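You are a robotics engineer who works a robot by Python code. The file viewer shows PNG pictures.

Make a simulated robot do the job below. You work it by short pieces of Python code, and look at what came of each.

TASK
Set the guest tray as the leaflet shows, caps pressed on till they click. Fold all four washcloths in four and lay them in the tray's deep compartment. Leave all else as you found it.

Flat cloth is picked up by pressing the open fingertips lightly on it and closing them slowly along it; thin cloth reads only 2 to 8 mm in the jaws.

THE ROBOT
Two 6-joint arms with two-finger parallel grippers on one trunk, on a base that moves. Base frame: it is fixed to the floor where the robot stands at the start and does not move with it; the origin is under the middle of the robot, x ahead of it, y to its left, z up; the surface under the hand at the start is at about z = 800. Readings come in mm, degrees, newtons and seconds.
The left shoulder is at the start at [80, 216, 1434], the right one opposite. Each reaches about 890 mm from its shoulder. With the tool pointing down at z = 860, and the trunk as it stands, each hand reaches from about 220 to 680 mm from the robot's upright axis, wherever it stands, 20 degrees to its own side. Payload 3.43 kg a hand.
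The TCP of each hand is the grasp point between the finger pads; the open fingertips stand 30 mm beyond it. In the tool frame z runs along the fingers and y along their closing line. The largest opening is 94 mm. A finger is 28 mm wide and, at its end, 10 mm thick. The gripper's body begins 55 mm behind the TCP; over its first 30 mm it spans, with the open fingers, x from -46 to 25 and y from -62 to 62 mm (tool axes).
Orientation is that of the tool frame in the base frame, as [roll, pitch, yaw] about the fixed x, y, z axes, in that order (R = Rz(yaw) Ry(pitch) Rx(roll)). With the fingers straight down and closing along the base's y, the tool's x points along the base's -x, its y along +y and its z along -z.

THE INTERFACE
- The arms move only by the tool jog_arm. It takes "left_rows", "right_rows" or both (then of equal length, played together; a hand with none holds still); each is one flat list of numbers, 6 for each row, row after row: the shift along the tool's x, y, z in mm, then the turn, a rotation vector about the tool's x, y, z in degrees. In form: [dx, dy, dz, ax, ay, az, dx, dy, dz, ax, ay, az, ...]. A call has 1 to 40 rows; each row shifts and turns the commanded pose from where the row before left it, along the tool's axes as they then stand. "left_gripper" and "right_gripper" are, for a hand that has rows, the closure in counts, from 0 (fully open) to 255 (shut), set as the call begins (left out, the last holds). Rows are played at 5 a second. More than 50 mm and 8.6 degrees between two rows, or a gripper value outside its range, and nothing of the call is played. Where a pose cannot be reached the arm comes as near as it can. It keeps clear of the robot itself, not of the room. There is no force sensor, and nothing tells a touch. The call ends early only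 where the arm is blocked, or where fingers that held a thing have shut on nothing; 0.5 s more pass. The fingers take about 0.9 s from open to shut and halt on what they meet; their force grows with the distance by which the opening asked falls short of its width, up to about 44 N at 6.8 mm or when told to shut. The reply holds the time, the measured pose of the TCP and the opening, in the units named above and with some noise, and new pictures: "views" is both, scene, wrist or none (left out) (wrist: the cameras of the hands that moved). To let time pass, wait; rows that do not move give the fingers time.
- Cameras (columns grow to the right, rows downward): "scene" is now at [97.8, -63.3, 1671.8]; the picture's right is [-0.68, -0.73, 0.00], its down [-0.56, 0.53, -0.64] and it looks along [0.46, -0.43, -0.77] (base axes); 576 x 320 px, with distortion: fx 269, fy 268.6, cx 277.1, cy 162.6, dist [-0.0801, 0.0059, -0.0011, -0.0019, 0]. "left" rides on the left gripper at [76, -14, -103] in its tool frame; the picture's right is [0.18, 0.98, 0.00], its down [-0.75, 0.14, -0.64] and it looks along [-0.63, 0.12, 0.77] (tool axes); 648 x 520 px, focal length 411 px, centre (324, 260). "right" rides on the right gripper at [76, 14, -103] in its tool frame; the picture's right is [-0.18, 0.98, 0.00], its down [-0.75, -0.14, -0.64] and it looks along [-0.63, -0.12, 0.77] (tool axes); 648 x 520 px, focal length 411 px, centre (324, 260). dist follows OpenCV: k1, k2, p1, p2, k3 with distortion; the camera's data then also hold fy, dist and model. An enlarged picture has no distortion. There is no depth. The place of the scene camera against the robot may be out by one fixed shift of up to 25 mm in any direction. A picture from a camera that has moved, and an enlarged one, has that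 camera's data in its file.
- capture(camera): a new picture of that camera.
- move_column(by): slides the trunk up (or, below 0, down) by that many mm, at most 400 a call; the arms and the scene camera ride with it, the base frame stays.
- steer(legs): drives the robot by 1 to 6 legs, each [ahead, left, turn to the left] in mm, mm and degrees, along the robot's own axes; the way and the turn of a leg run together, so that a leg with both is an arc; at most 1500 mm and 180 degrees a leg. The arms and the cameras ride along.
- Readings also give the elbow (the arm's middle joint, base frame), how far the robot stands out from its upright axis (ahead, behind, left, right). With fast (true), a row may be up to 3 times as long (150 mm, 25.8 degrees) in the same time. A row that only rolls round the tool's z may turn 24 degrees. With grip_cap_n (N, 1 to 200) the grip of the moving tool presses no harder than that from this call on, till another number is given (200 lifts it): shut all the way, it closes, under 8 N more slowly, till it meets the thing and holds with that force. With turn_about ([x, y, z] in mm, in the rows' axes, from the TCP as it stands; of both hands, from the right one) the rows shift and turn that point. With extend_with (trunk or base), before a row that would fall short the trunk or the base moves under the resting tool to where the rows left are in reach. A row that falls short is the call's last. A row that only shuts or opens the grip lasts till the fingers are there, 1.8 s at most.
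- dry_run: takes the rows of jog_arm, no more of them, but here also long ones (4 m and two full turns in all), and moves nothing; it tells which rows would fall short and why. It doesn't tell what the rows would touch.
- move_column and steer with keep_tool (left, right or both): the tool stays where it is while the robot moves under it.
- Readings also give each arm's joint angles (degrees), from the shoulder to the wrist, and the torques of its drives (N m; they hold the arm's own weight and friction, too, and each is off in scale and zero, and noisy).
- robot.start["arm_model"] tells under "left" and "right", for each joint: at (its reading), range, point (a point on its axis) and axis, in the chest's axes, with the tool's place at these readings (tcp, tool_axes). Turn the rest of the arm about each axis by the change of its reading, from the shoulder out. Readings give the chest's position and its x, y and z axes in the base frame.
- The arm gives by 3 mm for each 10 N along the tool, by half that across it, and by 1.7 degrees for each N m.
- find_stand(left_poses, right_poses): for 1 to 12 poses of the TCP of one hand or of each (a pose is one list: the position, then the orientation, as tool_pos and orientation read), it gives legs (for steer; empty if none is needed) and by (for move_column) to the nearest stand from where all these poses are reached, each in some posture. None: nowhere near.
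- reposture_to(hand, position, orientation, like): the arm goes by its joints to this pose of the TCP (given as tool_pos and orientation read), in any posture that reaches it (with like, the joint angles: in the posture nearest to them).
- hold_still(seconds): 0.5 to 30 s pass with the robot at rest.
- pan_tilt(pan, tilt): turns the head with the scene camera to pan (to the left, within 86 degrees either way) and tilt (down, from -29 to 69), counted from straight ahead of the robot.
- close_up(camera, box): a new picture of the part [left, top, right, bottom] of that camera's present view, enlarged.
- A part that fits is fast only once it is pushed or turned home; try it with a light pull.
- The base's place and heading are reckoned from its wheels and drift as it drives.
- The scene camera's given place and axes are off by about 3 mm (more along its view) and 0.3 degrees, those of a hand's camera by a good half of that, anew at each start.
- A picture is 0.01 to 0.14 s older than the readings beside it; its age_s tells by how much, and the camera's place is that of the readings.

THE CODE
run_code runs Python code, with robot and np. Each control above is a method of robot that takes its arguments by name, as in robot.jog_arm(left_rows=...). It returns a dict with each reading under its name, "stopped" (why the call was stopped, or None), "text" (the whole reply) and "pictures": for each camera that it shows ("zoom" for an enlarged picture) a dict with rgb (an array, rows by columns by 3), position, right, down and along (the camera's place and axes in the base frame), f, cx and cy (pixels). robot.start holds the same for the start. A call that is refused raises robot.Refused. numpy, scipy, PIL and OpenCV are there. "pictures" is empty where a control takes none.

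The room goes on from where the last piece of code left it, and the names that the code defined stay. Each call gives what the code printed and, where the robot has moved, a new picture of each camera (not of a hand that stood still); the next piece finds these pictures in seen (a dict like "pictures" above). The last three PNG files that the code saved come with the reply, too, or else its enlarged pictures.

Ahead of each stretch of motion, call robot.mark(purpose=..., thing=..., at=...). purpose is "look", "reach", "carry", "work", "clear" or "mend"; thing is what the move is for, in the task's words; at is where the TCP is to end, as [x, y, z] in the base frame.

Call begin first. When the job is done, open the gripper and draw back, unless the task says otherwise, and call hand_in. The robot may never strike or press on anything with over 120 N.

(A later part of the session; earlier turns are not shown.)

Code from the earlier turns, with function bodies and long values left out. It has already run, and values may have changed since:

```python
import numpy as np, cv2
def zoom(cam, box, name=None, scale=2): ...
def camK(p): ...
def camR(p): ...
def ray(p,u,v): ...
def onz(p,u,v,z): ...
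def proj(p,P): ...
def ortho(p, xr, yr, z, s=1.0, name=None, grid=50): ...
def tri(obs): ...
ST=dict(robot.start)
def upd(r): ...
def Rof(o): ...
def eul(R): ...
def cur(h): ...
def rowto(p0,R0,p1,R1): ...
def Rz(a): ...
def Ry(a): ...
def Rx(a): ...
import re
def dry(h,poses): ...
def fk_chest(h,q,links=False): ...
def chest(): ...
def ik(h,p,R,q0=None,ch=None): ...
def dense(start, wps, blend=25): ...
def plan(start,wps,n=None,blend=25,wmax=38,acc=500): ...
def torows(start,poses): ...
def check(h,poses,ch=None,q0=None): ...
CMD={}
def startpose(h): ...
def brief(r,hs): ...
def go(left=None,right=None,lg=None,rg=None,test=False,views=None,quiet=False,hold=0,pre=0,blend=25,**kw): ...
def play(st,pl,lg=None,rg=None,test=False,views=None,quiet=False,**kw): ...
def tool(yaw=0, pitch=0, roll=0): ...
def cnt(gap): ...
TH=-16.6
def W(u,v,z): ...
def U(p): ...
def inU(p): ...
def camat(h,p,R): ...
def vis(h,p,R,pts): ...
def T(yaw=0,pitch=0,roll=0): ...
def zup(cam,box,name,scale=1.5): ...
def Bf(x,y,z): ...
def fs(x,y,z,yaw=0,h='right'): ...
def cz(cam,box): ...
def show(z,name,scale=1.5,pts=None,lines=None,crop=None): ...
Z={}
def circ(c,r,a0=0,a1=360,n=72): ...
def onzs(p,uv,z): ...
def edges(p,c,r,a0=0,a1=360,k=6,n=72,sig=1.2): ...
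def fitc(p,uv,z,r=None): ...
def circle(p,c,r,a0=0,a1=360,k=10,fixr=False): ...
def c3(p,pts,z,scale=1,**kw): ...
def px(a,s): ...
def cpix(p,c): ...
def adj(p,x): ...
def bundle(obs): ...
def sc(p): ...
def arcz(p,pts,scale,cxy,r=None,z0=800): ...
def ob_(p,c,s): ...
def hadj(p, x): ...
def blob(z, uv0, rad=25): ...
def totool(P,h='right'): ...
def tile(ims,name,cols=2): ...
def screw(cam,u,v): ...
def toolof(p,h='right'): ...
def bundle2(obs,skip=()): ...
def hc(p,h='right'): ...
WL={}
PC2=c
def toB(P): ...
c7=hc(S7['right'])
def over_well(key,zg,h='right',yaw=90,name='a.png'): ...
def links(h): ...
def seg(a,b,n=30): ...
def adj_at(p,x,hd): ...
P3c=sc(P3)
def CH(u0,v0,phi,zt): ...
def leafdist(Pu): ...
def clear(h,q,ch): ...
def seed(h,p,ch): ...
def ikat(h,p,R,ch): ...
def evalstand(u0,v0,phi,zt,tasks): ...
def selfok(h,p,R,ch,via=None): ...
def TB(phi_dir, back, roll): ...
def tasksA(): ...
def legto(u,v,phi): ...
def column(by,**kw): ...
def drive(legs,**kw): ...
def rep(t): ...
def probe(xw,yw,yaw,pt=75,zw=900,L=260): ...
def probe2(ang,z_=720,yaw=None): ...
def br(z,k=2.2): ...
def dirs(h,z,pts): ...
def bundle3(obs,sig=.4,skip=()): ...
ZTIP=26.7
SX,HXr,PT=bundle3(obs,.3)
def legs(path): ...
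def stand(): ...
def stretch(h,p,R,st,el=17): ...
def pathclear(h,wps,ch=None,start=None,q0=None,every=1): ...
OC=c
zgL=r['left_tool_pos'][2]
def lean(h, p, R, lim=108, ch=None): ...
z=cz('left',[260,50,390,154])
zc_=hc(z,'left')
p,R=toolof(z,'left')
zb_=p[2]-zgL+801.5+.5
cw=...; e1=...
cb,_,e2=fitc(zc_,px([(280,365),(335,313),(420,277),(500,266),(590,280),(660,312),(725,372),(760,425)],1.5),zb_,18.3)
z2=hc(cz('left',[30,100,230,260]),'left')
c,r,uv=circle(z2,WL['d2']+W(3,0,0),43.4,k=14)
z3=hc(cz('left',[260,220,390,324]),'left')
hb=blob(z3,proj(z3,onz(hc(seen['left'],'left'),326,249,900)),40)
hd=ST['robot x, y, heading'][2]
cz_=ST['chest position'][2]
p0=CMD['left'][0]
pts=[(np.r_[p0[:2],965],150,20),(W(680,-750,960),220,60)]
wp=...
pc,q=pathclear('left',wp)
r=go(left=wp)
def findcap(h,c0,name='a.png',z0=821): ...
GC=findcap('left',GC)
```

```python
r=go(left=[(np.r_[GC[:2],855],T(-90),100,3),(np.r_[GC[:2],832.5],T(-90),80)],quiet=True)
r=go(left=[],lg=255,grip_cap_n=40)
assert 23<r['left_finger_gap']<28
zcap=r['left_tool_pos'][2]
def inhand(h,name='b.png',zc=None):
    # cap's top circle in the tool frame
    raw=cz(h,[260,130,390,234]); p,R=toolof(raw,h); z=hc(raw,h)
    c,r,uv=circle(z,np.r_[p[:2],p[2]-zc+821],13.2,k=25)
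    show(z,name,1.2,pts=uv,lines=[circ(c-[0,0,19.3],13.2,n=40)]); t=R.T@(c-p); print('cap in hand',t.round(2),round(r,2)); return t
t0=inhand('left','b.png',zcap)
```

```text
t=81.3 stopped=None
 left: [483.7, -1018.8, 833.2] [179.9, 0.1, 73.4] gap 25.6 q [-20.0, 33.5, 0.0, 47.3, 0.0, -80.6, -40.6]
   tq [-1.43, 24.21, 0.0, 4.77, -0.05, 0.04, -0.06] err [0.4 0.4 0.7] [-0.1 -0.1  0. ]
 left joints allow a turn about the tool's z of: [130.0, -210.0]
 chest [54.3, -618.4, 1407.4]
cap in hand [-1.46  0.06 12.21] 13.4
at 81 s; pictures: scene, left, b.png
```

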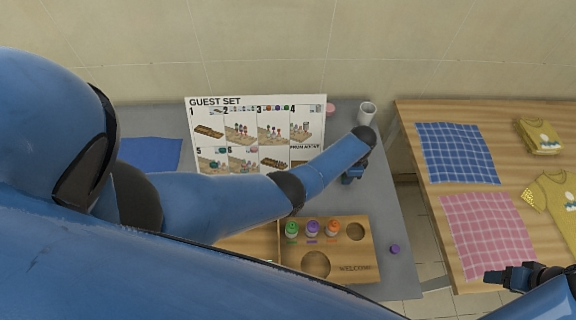

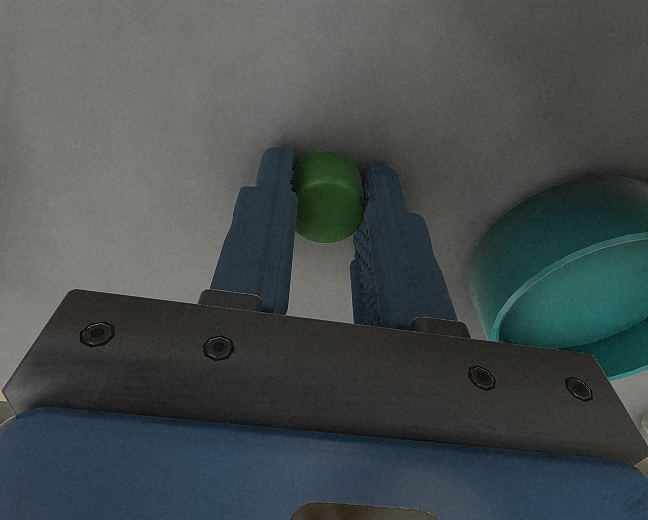

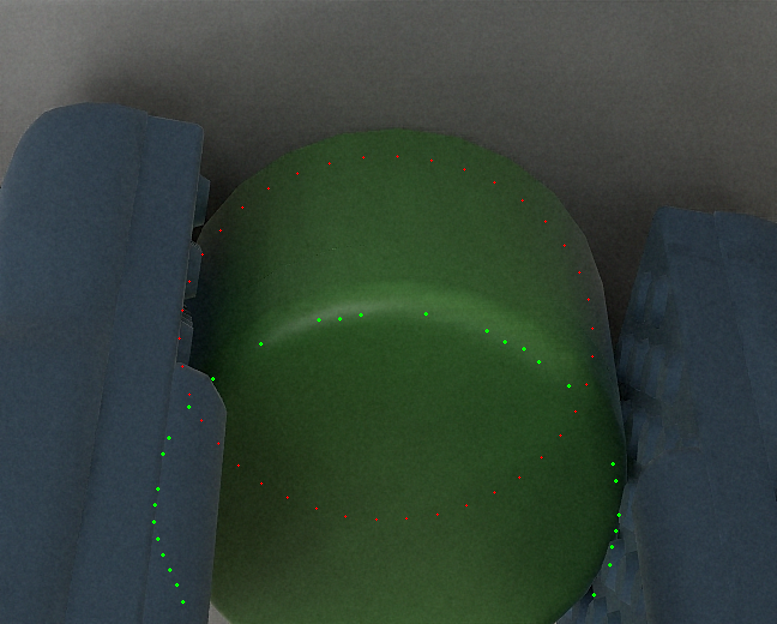

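```python
def inhand(h,zc,name='b.png',yaw=-90):
    raw=cz(h,[260,130,390,250]); p,R=toolof(raw,h); z=hc(raw,h); a=TH+yaw+180
    c,r,uv=circle(z,np.r_[p[:2],p[2]-zc+801.7],13.2,a-60,a+60,k=20,fixr=True)
    show(z,name,1.2,pts=uv,lines=[circ(c+[0,0,19.3],13.2,n=40)]); t=R.T@(c-p); print('cap rim in hand',t.round(2)); return t
t0=inhand('left',zcap,'b.png')
NK={'g':np.r_[cw[:2],911.3]}
p0=CMD['left'][0]
hov=NK['g']+W(3,-8,0)+[0,0,31.3+22]
pts=[(np.r_[p0[:2],915]+W(-15,18,0),180,50),(W(640,-705,966),220,50)]
wp=[(p_,lean('left',p_,T(-90),111)[0],v_,b_) for p_,v_,b_ in pts]
Q,a=lean('left',hov,T(-90),113); print('lean at hover',a); 
for zz in (935,945,950,955): print(zz,ikat('left',np.r_[NK['g'][:2],zz],T(-90),chest()))
```

```text
cap rim in hand [ 0.48  0.07 31.5 ]
lean at hover 7.0
935 (array([-2.37818745e+01, -1.25879272e+01,  0.00000000e+00,  1.26350525e+02,
       -3.41674849e-03, -1.13767735e+02, -3.67970720e+01]), 2.959954854746685e-13)
945 (array([-2.37819411e+01, -1.24110780e+01,  0.00000000e+00,  1.27882451e+02,
       -3.55526135e-03, -1.15000000e+02, -3.67970976e+01]), 1.9720140778035062)
950 (array([-2.37820176e+01, -1.26167327e+01,  0.00000000e+00,  1.28732973e+02,
       -3.66438269e-03, -1.15000000e+02, -3.67970787e+01]), 4.636744956904403)
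955 (array([-2.37820928e+01, -1.28175677e+01,  0.00000000e+00,  1.29578066e+02,
       -3.77066533e-03, -1.15000000e+02, -3.67970595e+01]), 7.2948667794859245)
at 81 s; pictures: b.png
```

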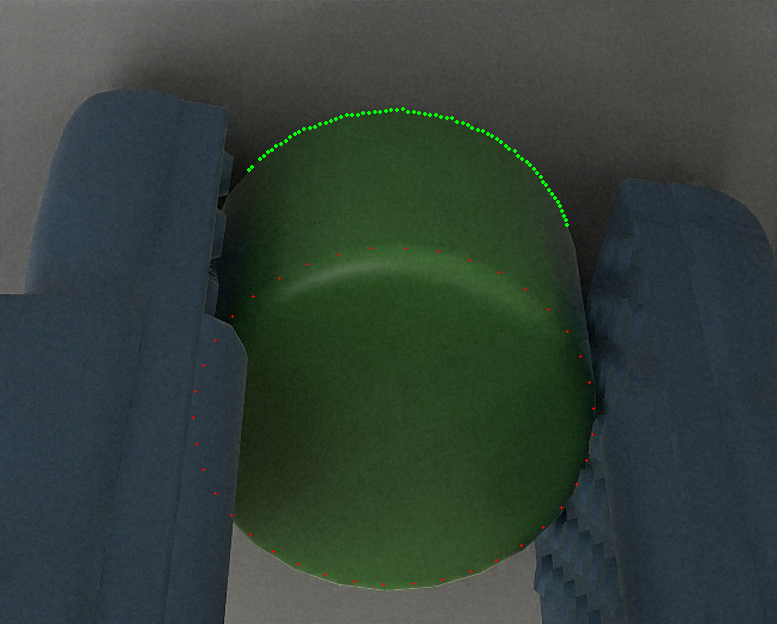

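```python
robot.mark(purpose='carry', thing='green cap', at=[float(NK['g'][0]),float(NK['g'][1]),930.])
r=column(45)
p0=CMD['left'][0] if not r['stopped'] else cur('left')[0]
if r['stopped']: CMD.clear()
hov=NK['g']+W(0,-9,0)+[0,0,31.5+20]
wp=[(np.r_[p0[:2],935]+W(-40,40,0),T(-90),200,50),(W(625,-690,966),T(-90),200,40),(hov,T(-90),130)]
pc,q=pathclear('left',wp); print(pc,q); assert pc['err']>-.5
r=go(left=wp)
def findneck(h,c0,name='a.png'):
    c_=hc(robot.capture(camera=h)['pictures'][h],h); u,v=proj(c_,c0); u=np.clip(u,70,578); v=np.clip(v,56,464)
    raw=cz(h,[u-70,v-56,u+70,v+56]); z=hc(raw,h); hb=blob(z,proj(z,c0),45); H=onz(z,*hb,c0[2])
    show(z,name,1.2,pts=[hb],lines=[circ(H,7.2,n=30),circ(H-[0,0,13.3],8.3,n=30),circ(H-[0,0,28],18.4,n=40)]); print('neck',U(H).round(2),'tcp',U(toolof(raw,h)[0]).round(2)); return H,toolof(raw,h)
H,(pt,Rt)=findneck('left',NK['g'])
t1=inhand('left',zcap,'b.png')
```

```text
column None chest z 1453.4 [-785.0, 55.0]
{'fore': 128, 'elb': 295, 'wr': 76, 'hand': 51, 'wall': 332, 'err': -0.0} [ -25.  -12.    0.  123.   -0. -110.  -36.]
t=84.9 stopped=None
 left: [353.3, -780.2, 962.3] [179.9, 0.1, 73.4] gap 25.6 q [-24.8, -12.5, 0.0, 122.8, 0.0, -110.2, -35.8]
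   tq [-0.71, 6.33, 0.51, 4.45, 0.12, -0.18, -0.07] err [ 0.2  0.9 -0.5] [-0.1 -0.1  0. ]
 left joints allow a turn about the tool's z of: [130.0, -200.0]
 chest [54.3, -618.3, 1453.4]
neck [ 560.59 -637.82  911.3 ] tcp [ 560.98 -647.66  961.89]
cap rim in hand [ 0.43  0.09 31.5 ]
at 85 s; pictures: scene, right, left, a.png, b.png
```

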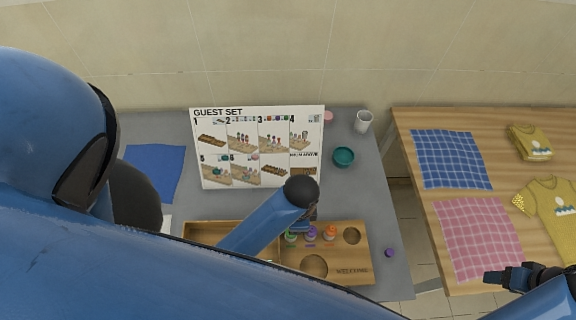

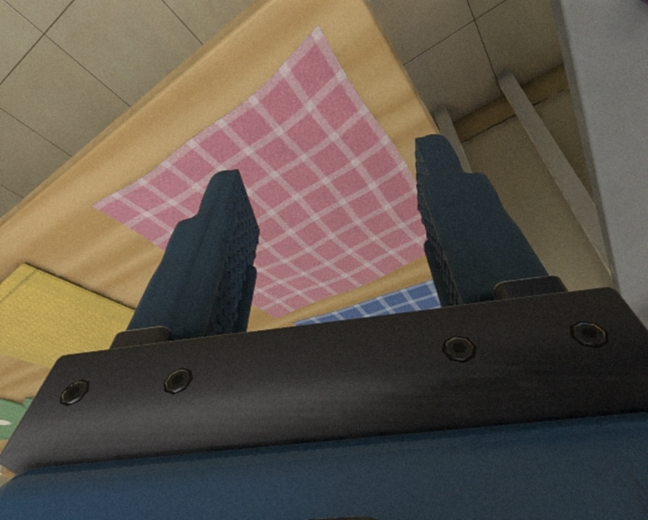

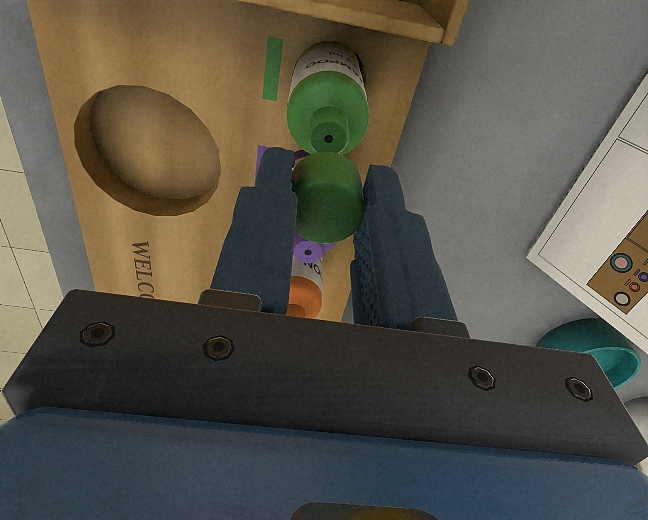

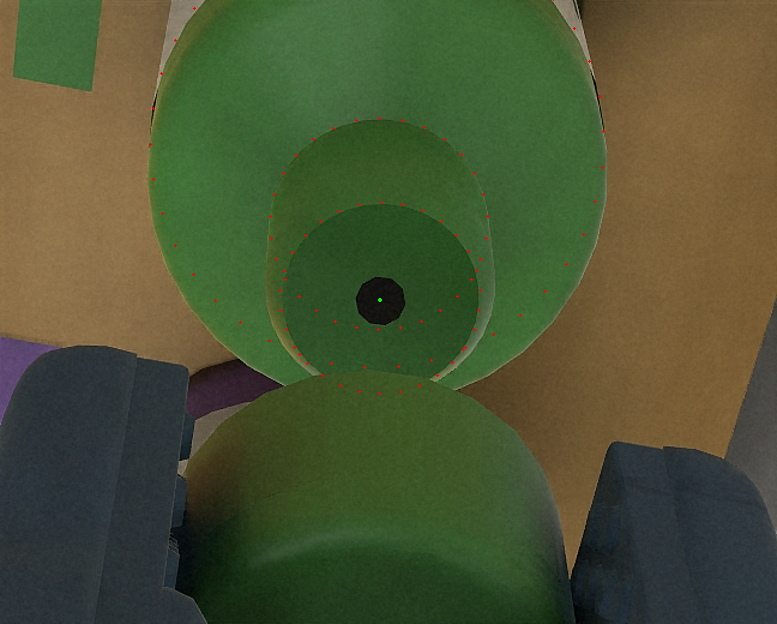

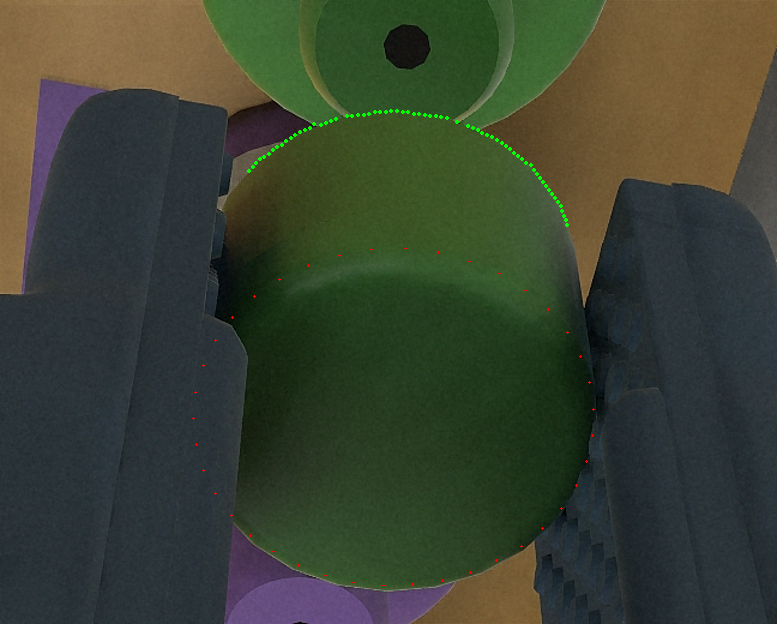

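```python
def force(h,base,now=None):
    # force on the tool (base axes) from the change of the drives' torques
    now=np.array(ST[h+'_joint torques'] if now is None else now); q=np.array(ST[h+'_joint angles'],float); idx=[0,1,3,4,5]
    p0,_=fk_chest(h,q); J=[]
    for i in idx:
        q2=q.copy(); q2[i]+=.01; J.append((fk_chest(h,q2)[0]-p0)/np.radians(.01)/1000)
    w=np.array([1,1,2,4,4.])
    F=np.linalg.lstsq(np.array(J)*w[:,None],-(now-np.array(base))[idx]*w,rcond=None)[0]
    return U(chest()[1]@F).round(1)
d=np.r_[(H-(pt+Rt@t1))[:2],0]; print(U(d))
NK['g']=H; p0=CMD['left'][0]+d; base=ST['left_joint torques']
robot.mark(purpose='work', thing='green cap', at=[float(p0[0]),float(p0[1]),927.])
r=go(left=[(np.r_[p0[:2],950],T(-90),60,3),(np.r_[p0[:2],931],T(-90),30)])
print('F',force('left',base))
z=cz('left',[260,90,390,250]); show(z,'a.png',1.2)
```

```text
[-0.57410254  9.53080733  0.        ]
t=86.2 stopped=None
 left: [355.3, -771.7, 929.8] [179.9, 0.1, 73.4] gap 25.6 q [-23.8, -14.6, 0.0, 118.7, 0.0, -103.9, -36.8]
   tq [-1.88, 5.47, -0.35, 5.26, -0.14, -0.1, -0.04] err [ 0.1  0.1 -1.2] [-0.1 -0.1  0. ]
 left joints allow a turn about the tool's z of: [130.0, -200.0]
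 chest [54.3, -618.2, 1453.5]
F [-0.4 -0.7 -1.9]
at 86 s; pictures: scene, left, a.png
```

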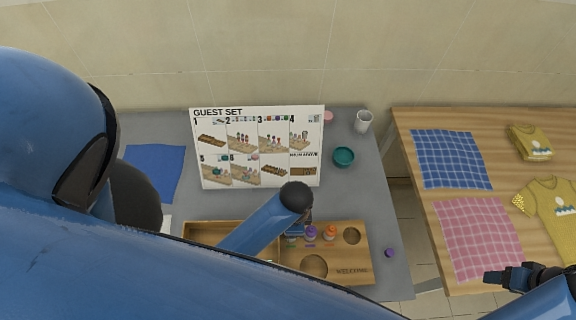

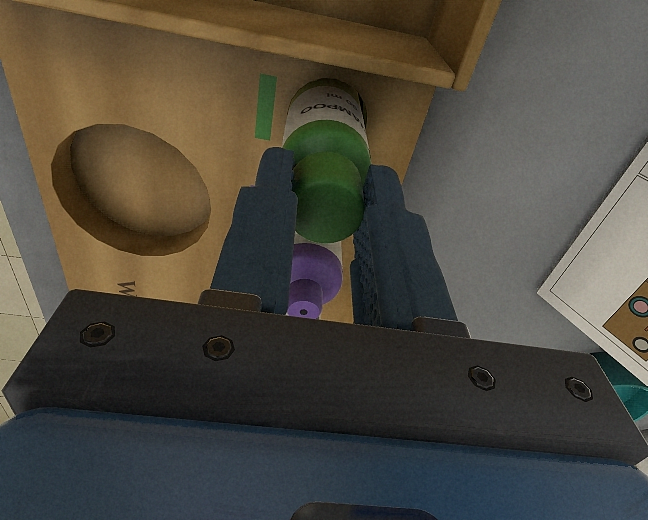

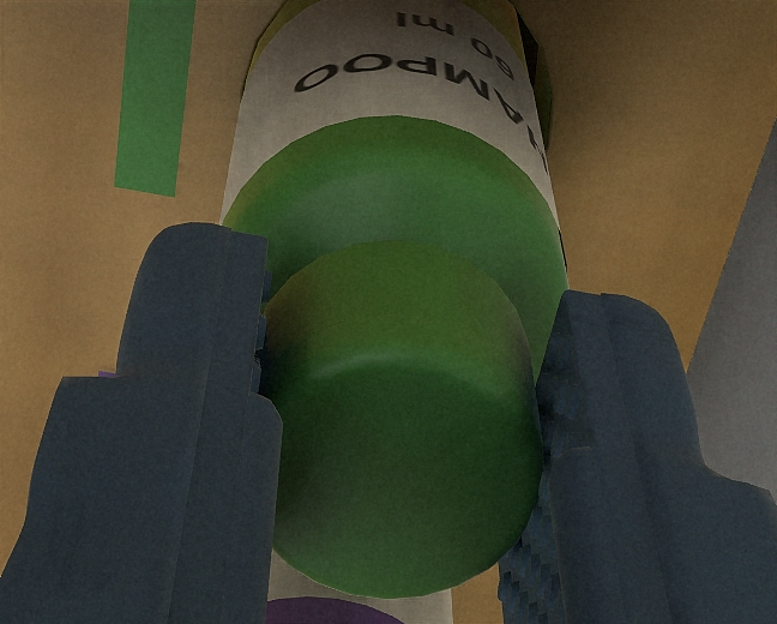

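```python
base=np.mean([base,ST['left_joint torques']],0)
def press(h,R_,base,step=3.5,Fmax=30,nmax=6):
    for i in range(nmax):
        st_={h:startpose(h)}; p=st_[h][0]+[0,0,-step]
        r=play(st_,{h:[(p,R_)]},quiet=True); F=force(h,base)
        print('cmd',round(p[2],1),'z',r[h+'_tool_pos'][2],'F',F,'gap',r[h+'_finger_gap'],r['stopped'])
        if F[2]>Fmax or r['stopped']: break
    return r
r=press('left',T(-90),base,4,26,4)
t2=inhand('left',zcap,'b.png')
z=cz('left',[260,90,390,250]); show(z,'a.png',1.2)
```

```text
cmd 927.0 z 928.3 F [ 0.3 -0.3  3. ] gap 25.6 None
cmd 923.0 z 927.2 F [ 0.2  1.  10.4] gap 25.6 None
cmd 919.0 z 927.2 F [ 0.9  0.3 17.1] gap 25.6 None
cmd 915.0 z 925.5 F [ 0.7  0.3 20.6] gap 25.9 None
cap rim in hand [2.00e-02 1.90e-01 3.15e+01]
at 88 s; pictures: scene, left, b.png, a.png
```

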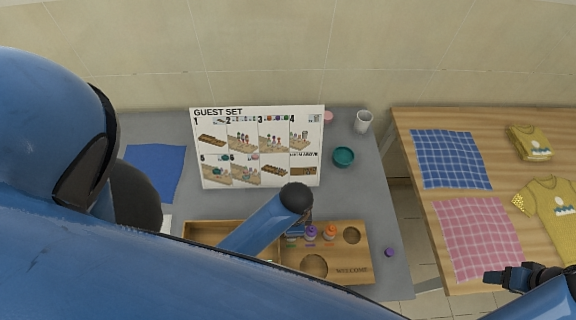

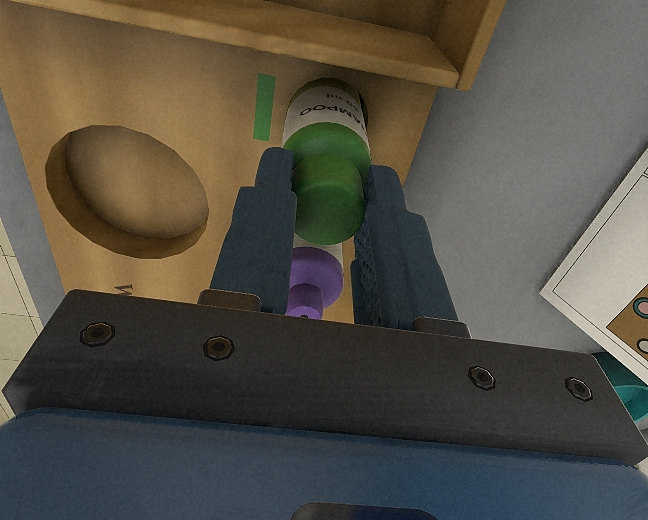

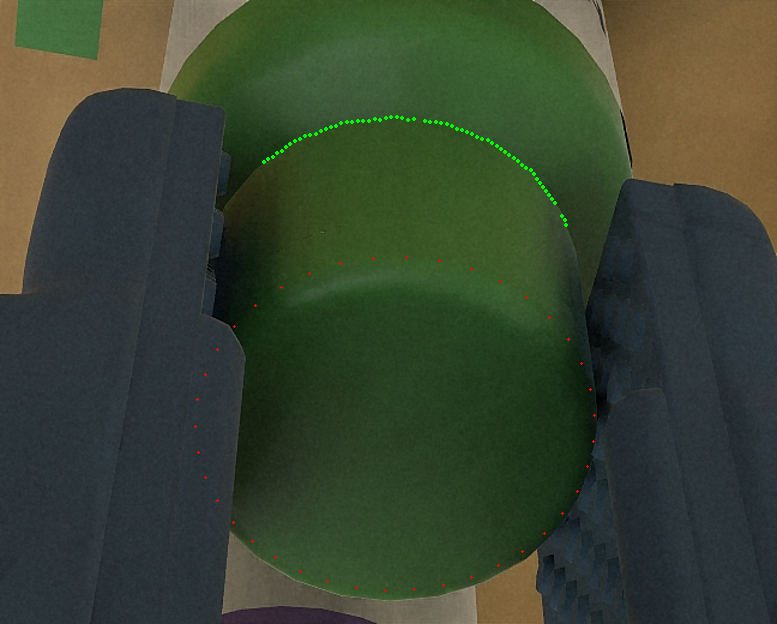

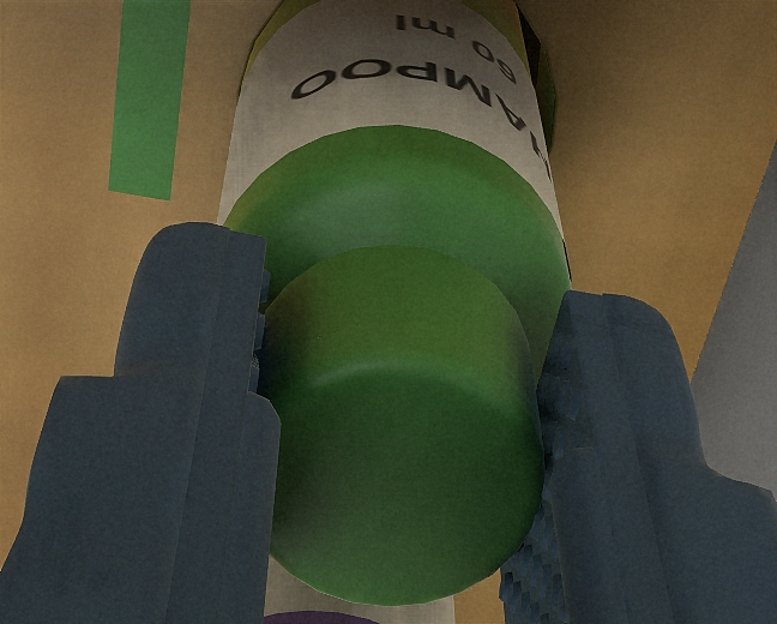

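```python
def label_z(h,yaw=-90):
    # height of the label's top edge in the tool frame tells whether the bottle follows the cap
    raw=cz(h,[260,70,390,200]); return raw
za1=label_z('left')
p=CMD['left'][0]
r=go(left=[(np.r_[p[:2],934],T(-90),40)])
print(force('left',base))
za2=label_z('left')
tile([br(za1,1.4),br(za2,1.4)],'a.png')
```

```text
t=89.2 stopped=None
 left: [355.1, -771.4, 932.7] [179.8, 0.1, 73.4] gap 25.6 q [-23.8, -14.6, 0.0, 119.2, -0.1, -104.4, -36.8]
   tq [-1.24, 4.89, 0.2, 5.0, -0.02, -0.07, -0.03] err [-0.1  0.4 -1.3] [-0.2 -0.2  0. ]
 left joints allow a turn about the tool's z of: [130.0, -200.0]
 chest [54.0, -618.1, 1453.4]
[ 0.1 -0.2  0. ]
at 89 s; pictures: scene, left, a.png
```

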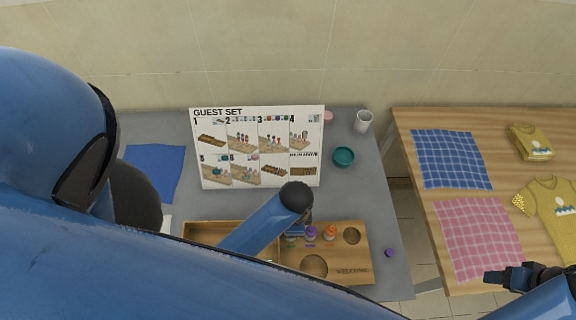

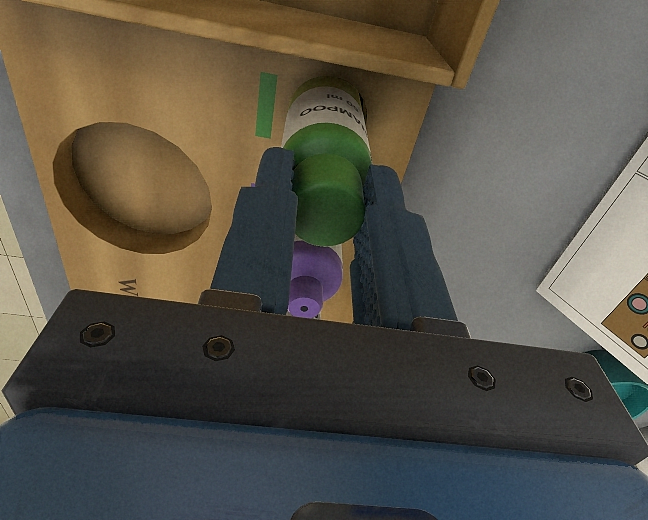

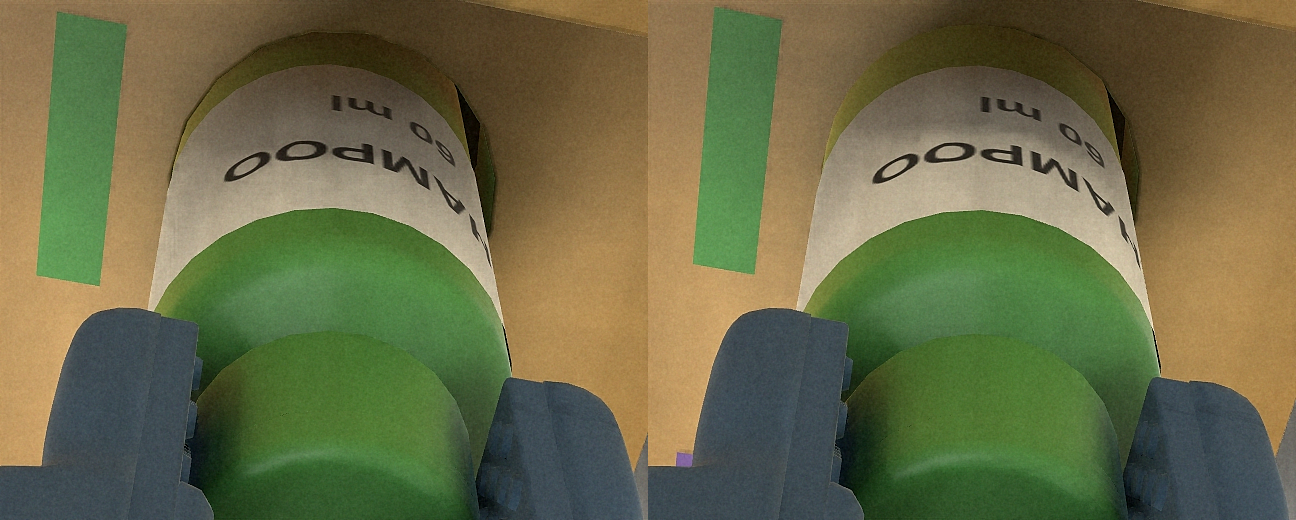

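```python
p=CMD['left'][0]
r=go(left=[(np.r_[p[:2],926],T(-90),40)],quiet=True); print(r['left_tool_pos'],force('left',base))
robot.mark(purpose='clear', thing='green cap', at=[float(p[0]),float(p[1]),965.])
r=go(left=[],lg=cnt(52),quiet=True)
PCn=PC2+W(2.3,1,0); PCn[2]=821
wp=[(np.r_[p[:2],972],T(-90),150,18),(W(520,-850,965),T(-90),220,60),(np.r_[PCn[:2],905],T(-90),200,20),(np.r_[PCn[:2],868],T(-90),120)]
pc,q=pathclear('left',wp); print(pc,q); assert pc['err']>-.5
t=robot.dry_run(left_rows=[float(x) for r_ in torows(startpose('left'),plan(startpose('left'),wp)) for x in r_])['text']; print(t); assert 'every' in t
robot.mark(purpose='reach', thing='purple cap', at=[float(PCn[0]),float(PCn[1]),832.])
r=go(left=wp)
PCn=findcap('left',PCn)
```

```text
[355.2, -771.1, 925.5] [-0.3 -1.2 -0.1]
{'fore': 294, 'elb': 364, 'wr': 233, 'hand': 175, 'wall': 519, 'err': -0.0} [-50.  33.   0.  45.   0. -79. -11.]
every row is in reach
t=93.8 stopped=None
 left: [209.5, -1056.5, 867.2] [179.9, 0.0, 73.4] gap 51.5 q [-50.0, 33.1, 0.0, 45.7, -0.2, -78.8, -10.5]
   tq [-0.33, 23.38, 0.41, 4.82, 0.16, -0.1, -0.06] err [-0.4  1.  -0.8] [-0.  -0.1 -0. ]
 left joints allow a turn about the tool's z of: [160.0, -180.0]
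 chest [54.3, -618.3, 1453.5]
cap [ 502.4 -954.4  821. ] 13.19
at 94 s; pictures: scene, left, a.png
```

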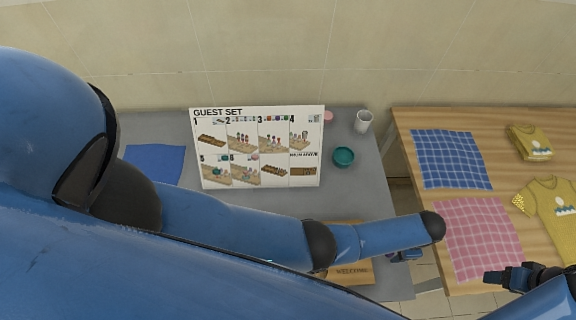

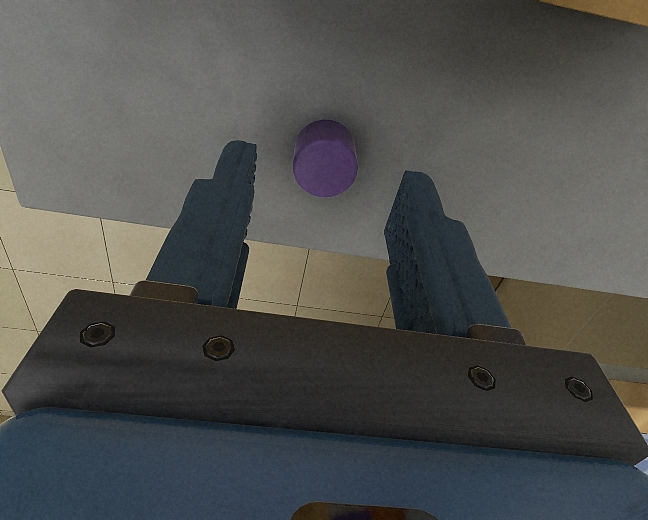

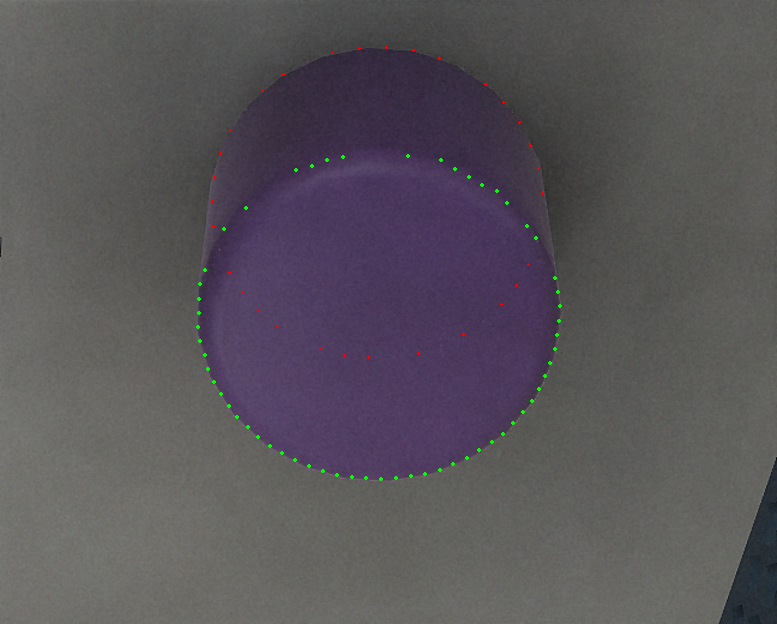

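```python
CMD['left']=(CMD['left'][0]+[-.2,.6,-.8],CMD['left'][1])
r=go(left=[(np.r_[PCn[:2],855],T(-90),100,3),(np.r_[PCn[:2],832.5],T(-90),80)],quiet=True)
r=go(left=[],lg=255,grip_cap_n=44)
assert 23<r['left_finger_gap']<28
zcap=r['left_tool_pos'][2]
t0=inhand('left',zcap,'b.png')
NK['p']=np.r_[(WL['p']+W(2,-.3,0))[:2],911.3]
p0=CMD['left'][0]; hov=NK['p']+W(0,-10,0)+[0,0,31+20]
robot.mark(purpose='carry', thing='purple cap', at=[float(NK['p'][0]),float(NK['p'][1]),927.])
wp=[(np.r_[p0[:2],925]+W(0,15,0),T(-90),200,45),(W(525,-800,966),T(-90),220,50),(hov,T(-90),150)]
pc,q=pathclear('left',wp); print(pc,q); assert pc['err']>-.5
r=go(left=wp)
H,(pt,Rt)=findneck('left',NK['p'])
t1=inhand('left',zcap,'b.png')
```

```text
t=95.8 stopped=None
 left: [209.4, -1058.8, 833.0] [179.9, 0.0, 73.4] gap 25.3 q [-50.0, 39.2, 0.0, 27.9, -0.1, -67.1, -10.5]
   tq [-1.04, 24.92, 0.46, 3.97, 0.03, -0.01, -0.1] err [ 0.6 -0.7  0.5] [-0.  -0.1 -0. ]
 left joints allow a turn about the tool's z of: [160.0, -180.0]
 chest [54.2, -618.3, 1453.5]
cap rim in hand [ 0.41  0.08 31.3 ]
{'fore': 306, 'elb': 365, 'wr': 244, 'hand': 187, 'wall': 518, 'err': -0.0} [ -31.   -4.    0.  115.   -0. -111.  -29.]
t=98.5 stopped=None
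 left: [335.4, -839.8, 962.2] [179.9, -0.1, 73.4] gap 25.3 q [-31.4, -4.0, 0.0, 114.8, -0.1, -110.7, -29.2]
   tq [-1.26, 10.33, 0.25, 5.15, -0.18, -0.23, 0.04] err [-0.3 -0.3 -0.1] [ 0.1 -0.1 -0. ]
 left joints allow a turn about the tool's z of: [140.0, -200.0]
 chest [54.2, -618.4, 1453.5]
neck [ 561.56 -698.2   911.3 ] tcp [ 560.67 -710.01  961.82]
cap rim in hand [ 0.43  0.04 31.3 ]
at 98 s; pictures: scene, left, a.png, b.png
```

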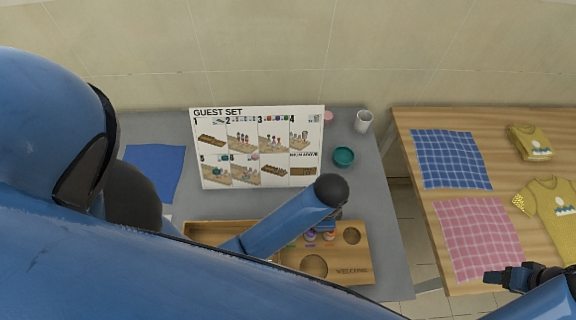

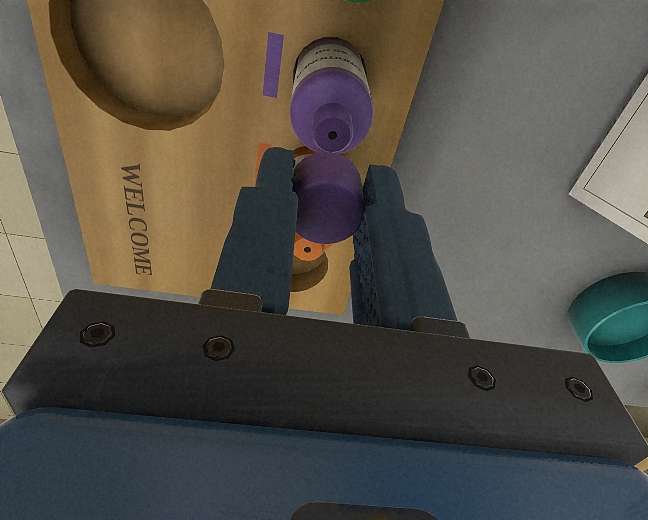

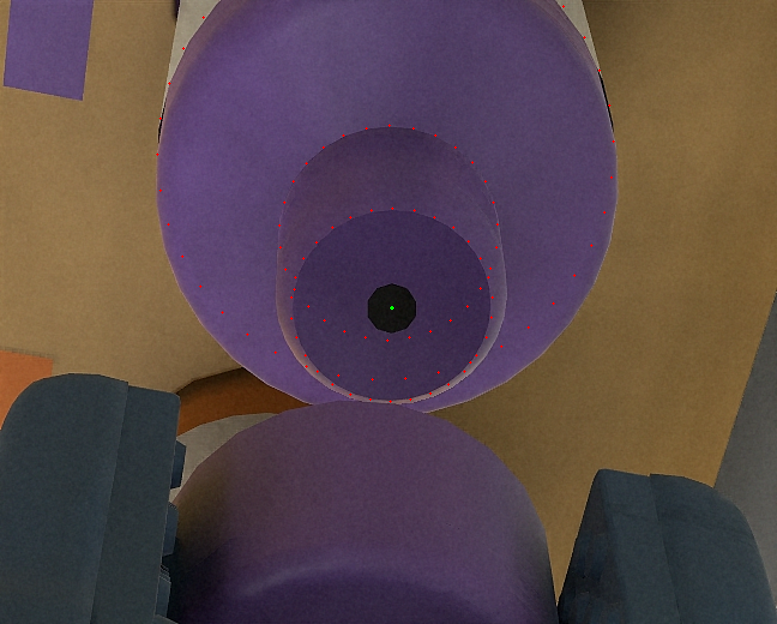

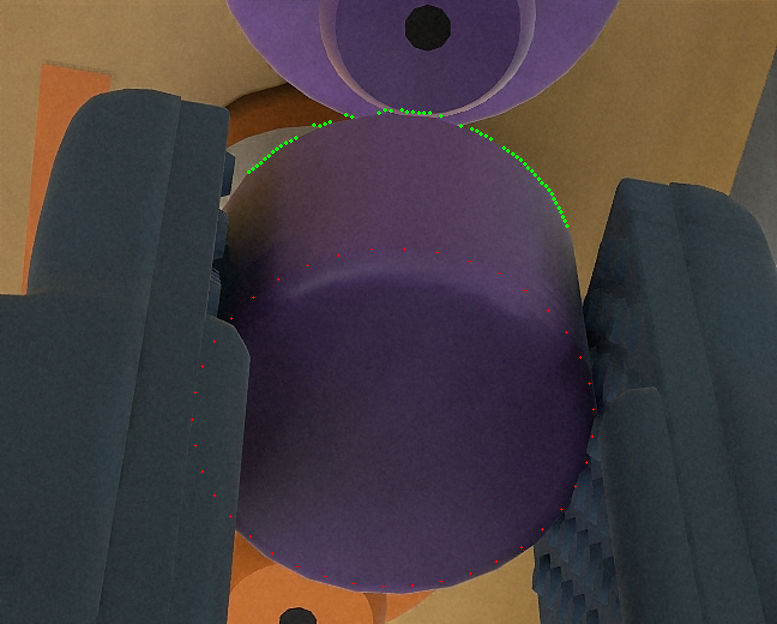

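```python
d=np.r_[(H-(pt+Rt@t1))[:2],0]; print(U(d))
NK['p']=H; p0=CMD['left'][0]+d; base=ST['left_joint torques']
robot.mark(purpose='work', thing='purple cap', at=[float(p0[0]),float(p0[1]),926.])
r=go(left=[(np.r_[p0[:2],950],T(-90),60,3),(np.r_[p0[:2],914],T(-90),28)])
print('F',force('left',base))
za1=label_z('left')
assert r['left_tool_pos'][2]<928
r=go(left=[(np.r_[p0[:2],933],T(-90),40)])
za2=label_z('left')
tile([br(za1,1.4),br(za2,1.4)],'a.png')
```

```text
[ 0.74872664 11.39137859  0.        ]
t=100.6 stopped=None
 left: [339.1, -830.2, 926.4] [179.6, 0.3, 73.5] gap 25.6 q [-30.2, -6.4, 0.0, 110.4, -0.2, -103.6, -30.4]
   tq [-1.22, -2.74, 0.43, -1.04, 0.23, 0.17, 0.03] err [-0.5 -1.4 12.4] [-0.4 -0.3  0.1]
 left joints allow a turn about the tool's z of: [140.0, -200.0]
 chest [51.8, -616.0, 1454.0]
F [ 1.8  0.2 23.1]
t=101.5 stopped=None
 left: [339.2, -828.9, 933.3] [179.9, 0.0, 73.4] gap 25.3 q [-30.2, -6.5, 0.0, 112.0, -0.1, -105.4, -30.3]
   tq [-1.04, 9.41, 0.48, 5.17, -0.15, -0.13, 0.02] err [-0.4 -0.1  0.3] [-0.  -0.1 -0. ]
 left joints allow a turn about the tool's z of: [140.0, -200.0]
 chest [54.0, -618.0, 1453.4]
at 102 s; pictures: scene, left, a.png
```

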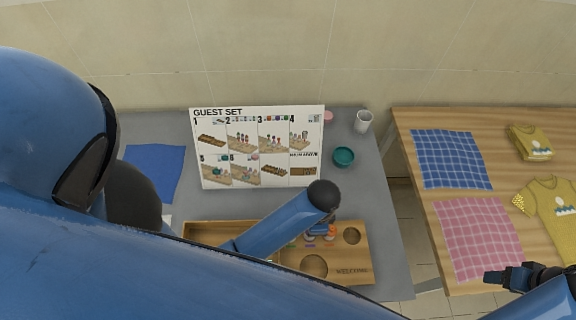

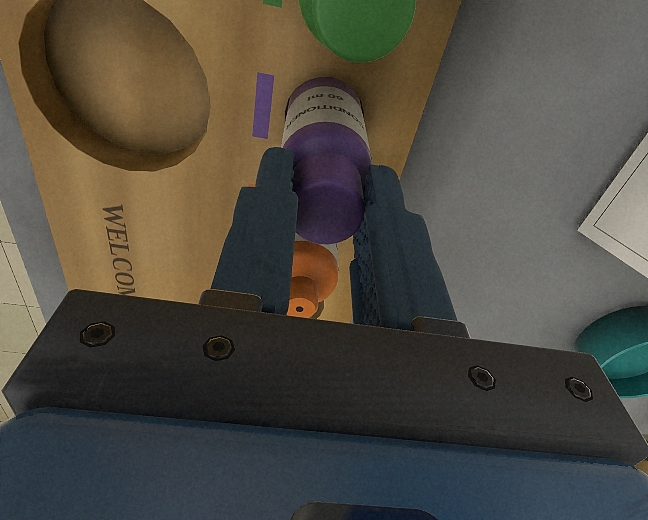

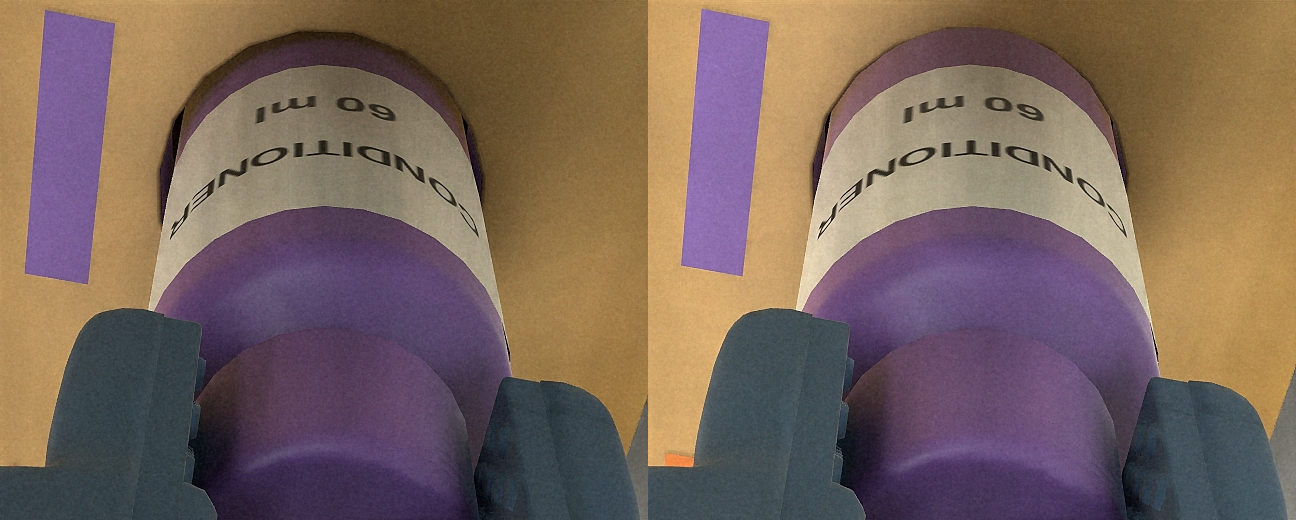

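```python
p=CMD['left'][0]
r=go(left=[(np.r_[p[:2],926],T(-90),40)],quiet=True); print(r['left_tool_pos'],force('left',base))
robot.mark(purpose='clear', thing='purple cap', at=[float(p[0]),float(p[1]),970.])
r=go(left=[],lg=cnt(52),quiet=True)
print('caster',[toB(onz(c7,456,47,z_)).round() for z_ in (40,)] if False else '')
z_=P3c; 
zz=adj_at(Z['s6_pb'],SX,-15.5)
def sidegrasp(C,yaw,beta,s=22.,hc_=3.0):
    R_=T(yaw,-(90-beta)); b=np.radians(beta)
    h=801.5+hc_+ZTIP*np.sin(b)+14*np.cos(b); d=R_[:,2].copy(); d[2]=0; d/=np.linalg.norm(d)
    return np.r_[C[:2]-d[:2]*s,h],R_
for st in ((237,-668,18),(243,-668,12),(232,-672,24)):
    S=U(CH(*st,0)[0]+CH(*st,0)[1]@[80,-216,0]); print(st,'S',S.round(),'leg dist',np.hypot(400-st[0],-972-st[1]).round())
    for yaw in (-95,-102,-110):
        p_,R_=sidegrasp(OC,yaw,26,19); 
        lo=1000; 
        for zt in range(1300,1000,-10):
            q,e=ikat('right',p_,R_,CH(*st,zt))
            if e<.05 and q[3]>32: break
        cl=[clear('right',q,CH(*st,zt+dz)) for dz in range(0,300,30)]
        print('  ',yaw,'trunk',zt,q.round(),{k:min(c[k] for c in cl) for k in cl[0]},selfok('right',p_,R_,CH(*st,zt)))
```

```text
[339.8, -829.1, 926.7] [ 0.3 -0.4  2.7]
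caster 
(237, -668, 18) S [ 380. -849.    0.] leg dist 345.0
   -95 trunk 1100 [ 14.  59.   0.  33.  63. -83.  96.] {'fore': 17, 'elb': 68, 'wr': 81, 'hand': 65, 'wall': 42} ok(other)
   -102 trunk 1170 [ 13.  52.   0.  34.  64. -73.  94.] {'fore': 12, 'elb': 97, 'wr': 60, 'hand': 48, 'wall': 48} ok(other)
   -110 trunk 1230 [ 12.  47.   0.  33.  66. -62.  92.] {'fore': 4, 'elb': 126, 'wr': 34, 'hand': 31, 'wall': 48} ok(other)
(243, -668, 12) S [ 366. -863.    0.] leg dist 342.0
   -95 trunk 1040 [  7.  64.   0.  33.  63. -84. 101.] {'fore': 20, 'elb': 62, 'wr': 81, 'hand': 65, 'wall': 42} ok(other)
   -102 trunk 1130 [  6.  56.   0.  34.  63. -74.  98.] {'fore': 14, 'elb': 94, 'wr': 60, 'hand': 48, 'wall': 48} ok(other)
   -110 trunk 1200 [  5.  50.   0.  32.  65. -63.  95.] {'fore': 5, 'elb': 125, 'wr': 34, 'hand': 31, 'wall': 48} ok(other)
(232, -672, 24) S [ 393. -837.    0.] leg dist 344.0
   -95 trunk 1140 [ 21.  55.   0.  35.  64. -82.  93.] {'fore': 15, 'elb': 71, 'wr': 81, 'hand': 65, 'wall': 42} ok(other)
   -102 trunk 1200 [ 20.  49.   0.  35.  65. -73.  91.] {'fore': 11, 'elb': 99, 'wr': 60, 'hand': 48, 'wall': 48} ok(other)
   -110 trunk 1250 [ 19.  44.   0.  35.  66. -63.  91.] {'fore': 2, 'elb': 125, 'wr': 34, 'hand': 31, 'wall': 48} ok(other)
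at 103 s; pictures: scene, left
```

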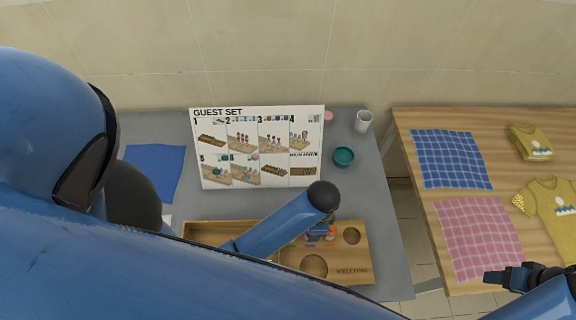

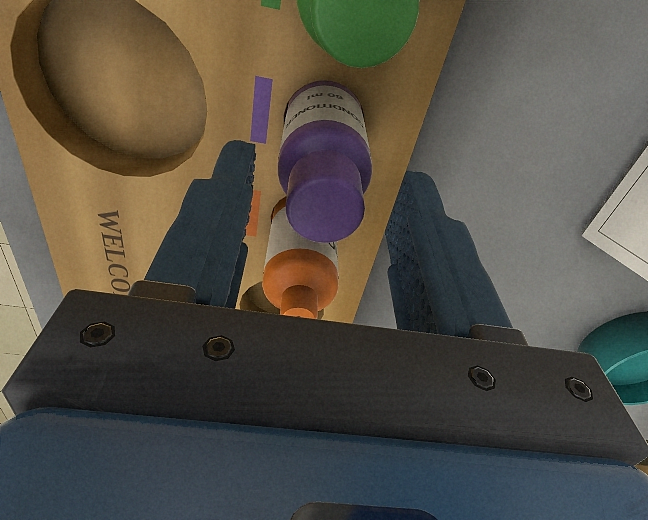

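```python
B2=(236,-668,18)
def selfq(h,q,ch=None):
    # self-collision test of a joint posture: dry run along a joint-space path from the present posture
    c0,C0=chest(); q0=np.array(ST[h+'_joint angles'],float); ps=[]
    for t in np.linspace(0,1,13)[1:]:
        p,R=fk_chest(h,q0+(np.array(q)-q0)*t); ps.append((c0+C0@p,C0@R))
    t=dry(h,ps); m=re.search(r'row ([0-9, ]+) \(row \d+: ([^;]*); short by ([0-9.]+)',t)
    if not m: return 'ok'
    return ('ok*' if '12' not in m.group(1) else m.group(1)+m.group(2)[-16:]+' '+m.group(3))
for zt in (1400,1500):
  for yaw in (-70,-100,-130,-160):
    out=[]
    for zz in (922,962):
        R_=T(yaw,-64); d=R_[:,2].copy(); d[2]=0; d/=np.linalg.norm(d); p_=np.r_[W(561,-758,0)[:2]-19*d[:2],zz]
        q,e=ikat('right',p_,R_,CH(*B2,zt)); out.append(f'{e:.0f} {q.round()} {selfq("right",q) if e<1 else ""}')
    print(zt,yaw,' | '.join(out))
for zt in (1400,1460):
    q,e=ikat('right',W(561,-758,965),T(-90),CH(*B2,zt)); print('vertical',zt,round(e),q.round(),selfq('right',q))
```

```text
1400 -70 45 [  36.  -18.    0.  109.   57. -115.   71.]  | 56 [  35.  -20.    0.  117.   61. -115.   78.] 
1400 -100 0 [  55.  -27.    0.  115.   61. -113.   76.] 7, 8, 9, 10, 11, 12the robot's body 8.0 | 3 [  54.  -28.    0.  123.   63. -115.   82.] 
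1400 -130 0 [ 70. -43.   0. 122.  62. -95.  75.] 5, 6, 7, 8, 9, 10, 11, 12the robot's body 20.0 | 0 [ 70. -45.   0. 130.  63. -98.  80.] 5, 6, 7, 8, 9, 10, 11, 12the robot's body 23.0
1400 -160 0 [-94. -53.   0. 124. -65. -84. -72.] 10, 11, 12the robot's body 10.0 | 0 [-94. -55.   0. 132. -64. -86. -77.] 10, 11, 12the robot's body 14.0
1500 -70 7 [  39.  -10.    0.   84.   49. -115.   54.]  | 24 [  38.  -14.    0.   94.   52. -115.   61.] 
1500 -100 0 [  55.  -22.    0.   93.   56. -104.   60.] 8, 9, 10, 11, 12the robot's body 7.0 | 0 [  55.  -25.    0.  103.   57. -108.   66.] 8, 9, 10, 11, 12the robot's body 21.0
1500 -130 0 [ 70. -36.   0. 100.  62. -88.  61.] 6, 7, 8, 9, 10, 11, 12the robot's body 31.0 | 0 [ 70. -39.   0. 109.  62. -91.  67.] 5, 6, 7, 8, 9, 10, 11, 12the robot's body 11.0
1500 -160 0 [-94. -44.   0. 101. -67. -78. -59.] 10, 11, 12the robot's body 3.0 | 0 [-94. -48.   0. 111. -66. -80. -65.] 10, 11, 12the robot's body 5.0
vertical 1400 10 [  -8.  -23.    0.  140.    0. -115.  116.] ok
vertical 1460 0 [  -8.  -24.    0.  130.    0. -107.  116.] ok
at 103 s; pictures: scene
```

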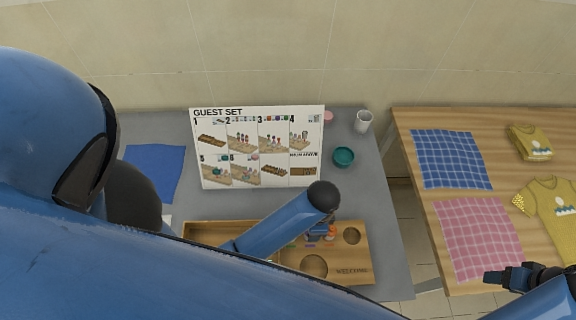

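```python
def feas(h,p,R,ch):
    q,e=ikat(h,p,R,ch)
    if e>.3: return None
    s=selfq(h,q); return (q.round().astype(int).tolist() if s.startswith('ok') else None)
for st in ((243,-668,12),(246,-668,8)):
    print('stand',st,U(CH(*st,0)[0]+CH(*st,0)[1]@[80,-216,0]).round())
    for zt in (1450,1505):
      for yaw in (-75,-85,-95,-105):
        out=[]
        for zz in (912,955):
            R_=T(yaw,-64); d=R_[:,2].copy(); d[2]=0; d/=np.linalg.norm(d); p_=np.r_[W(561,-758,0)[:2]-19*d[:2],zz]
            out.append(feas('right',p_,R_,CH(*st,zt)))
        print('  press',zt,yaw,out)
    for nm,P_,zs,pit in (('tumbler',(555,-835),(885,930),20),('tumbler',(555,-835),(885,930),30),('soap',(459,-703),(860,900),35),('dish',(459,-703),(860,900),0)):
        for zt in (1400,1480):
            ok=[yaw for yaw in range(-90,181,30) if all(feas('right',W(*P_,z_),T(yaw,pit),CH(*st,zt)) for z_ in zs)]
            print('  ',nm,pit,zt,ok)
```

```text
stand (243, -668, 12) [ 366. -863.    0.]
  press 1450 -75 [None, None]
  press 1450 -85 [None, None]
  press 1450 -95 [None, None]
  press 1450 -105 [None, None]
  press 1505 -75 [[32, -10, 0, 80, 51, -110, 55], None]
  press 1505 -85 [[37, -14, 0, 84, 54, -106, 58], None]
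  press 1505 -95 [None, None]
  press 1505 -105 [None, None]
   tumbler 20 1400 [-60, -30, 0]
   tumbler 20 1480 [-90, -60, -30, 0, 120, 150]
   tumbler 30 1400 [-60, -30, 0]
   tumbler 30 1480 [-90, -60, -30, 0, 120]
   soap 35 1400 [60, 90, 120]
   soap 35 1480 [60, 90, 120, 150, 180]
   dish 0 1400 [-90, -60, -30, 0, 30, 60, 90, 120, 150, 180]
   dish 0 1480 [-90, -60, -30, 0, 30, 60, 90, 120, 150, 180]
stand (246, -668, 8) [ 355. -871.    0.]
  press 1450 -75 [[26, -12, 0, 93, 56, -115, 66], None]
  press 1450 -85 [[30, -16, 0, 96, 58, -109, 68], [30, -18, 0, 106, 61, -113, 75]]
  press 1450 -95 [None, None]
  press 1450 -105 [None, None]
  press 1505 -75 [[26, -8, 0, 79, 53, -109, 57], [26, -11, 0, 90, 55, -113, 64]]
  press 1505 -85 [[30, -13, 0, 83, 56, -104, 60], [30, -16, 0, 94, 57, -108, 67]]
  press 1505 -95 [None, None]
  press 1505 -105 [None, None]
   tumbler 20 1400 [-60, -30, 0, 30, 60, 90]
   tumbler 20 1480 [-90, -60, -30, 0, 30, 60, 90, 120, 150]
   tumbler 30 1400 [-60, -30, 0]
   tumbler 30 1480 [-90, -60, -30, 0, 120]
   soap 35 1400 [60, 90, 120]
   soap 35 1480 [60, 90, 120, 150, 180]
   dish 0 1400 [-90, -60, -30, 0, 30, 60, 90, 120, 150, 180]
   dish 0 1480 [-90, -60, -30, 0, 30, 60, 90, 120, 150, 180]
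at 103 s; pictures: scene
```

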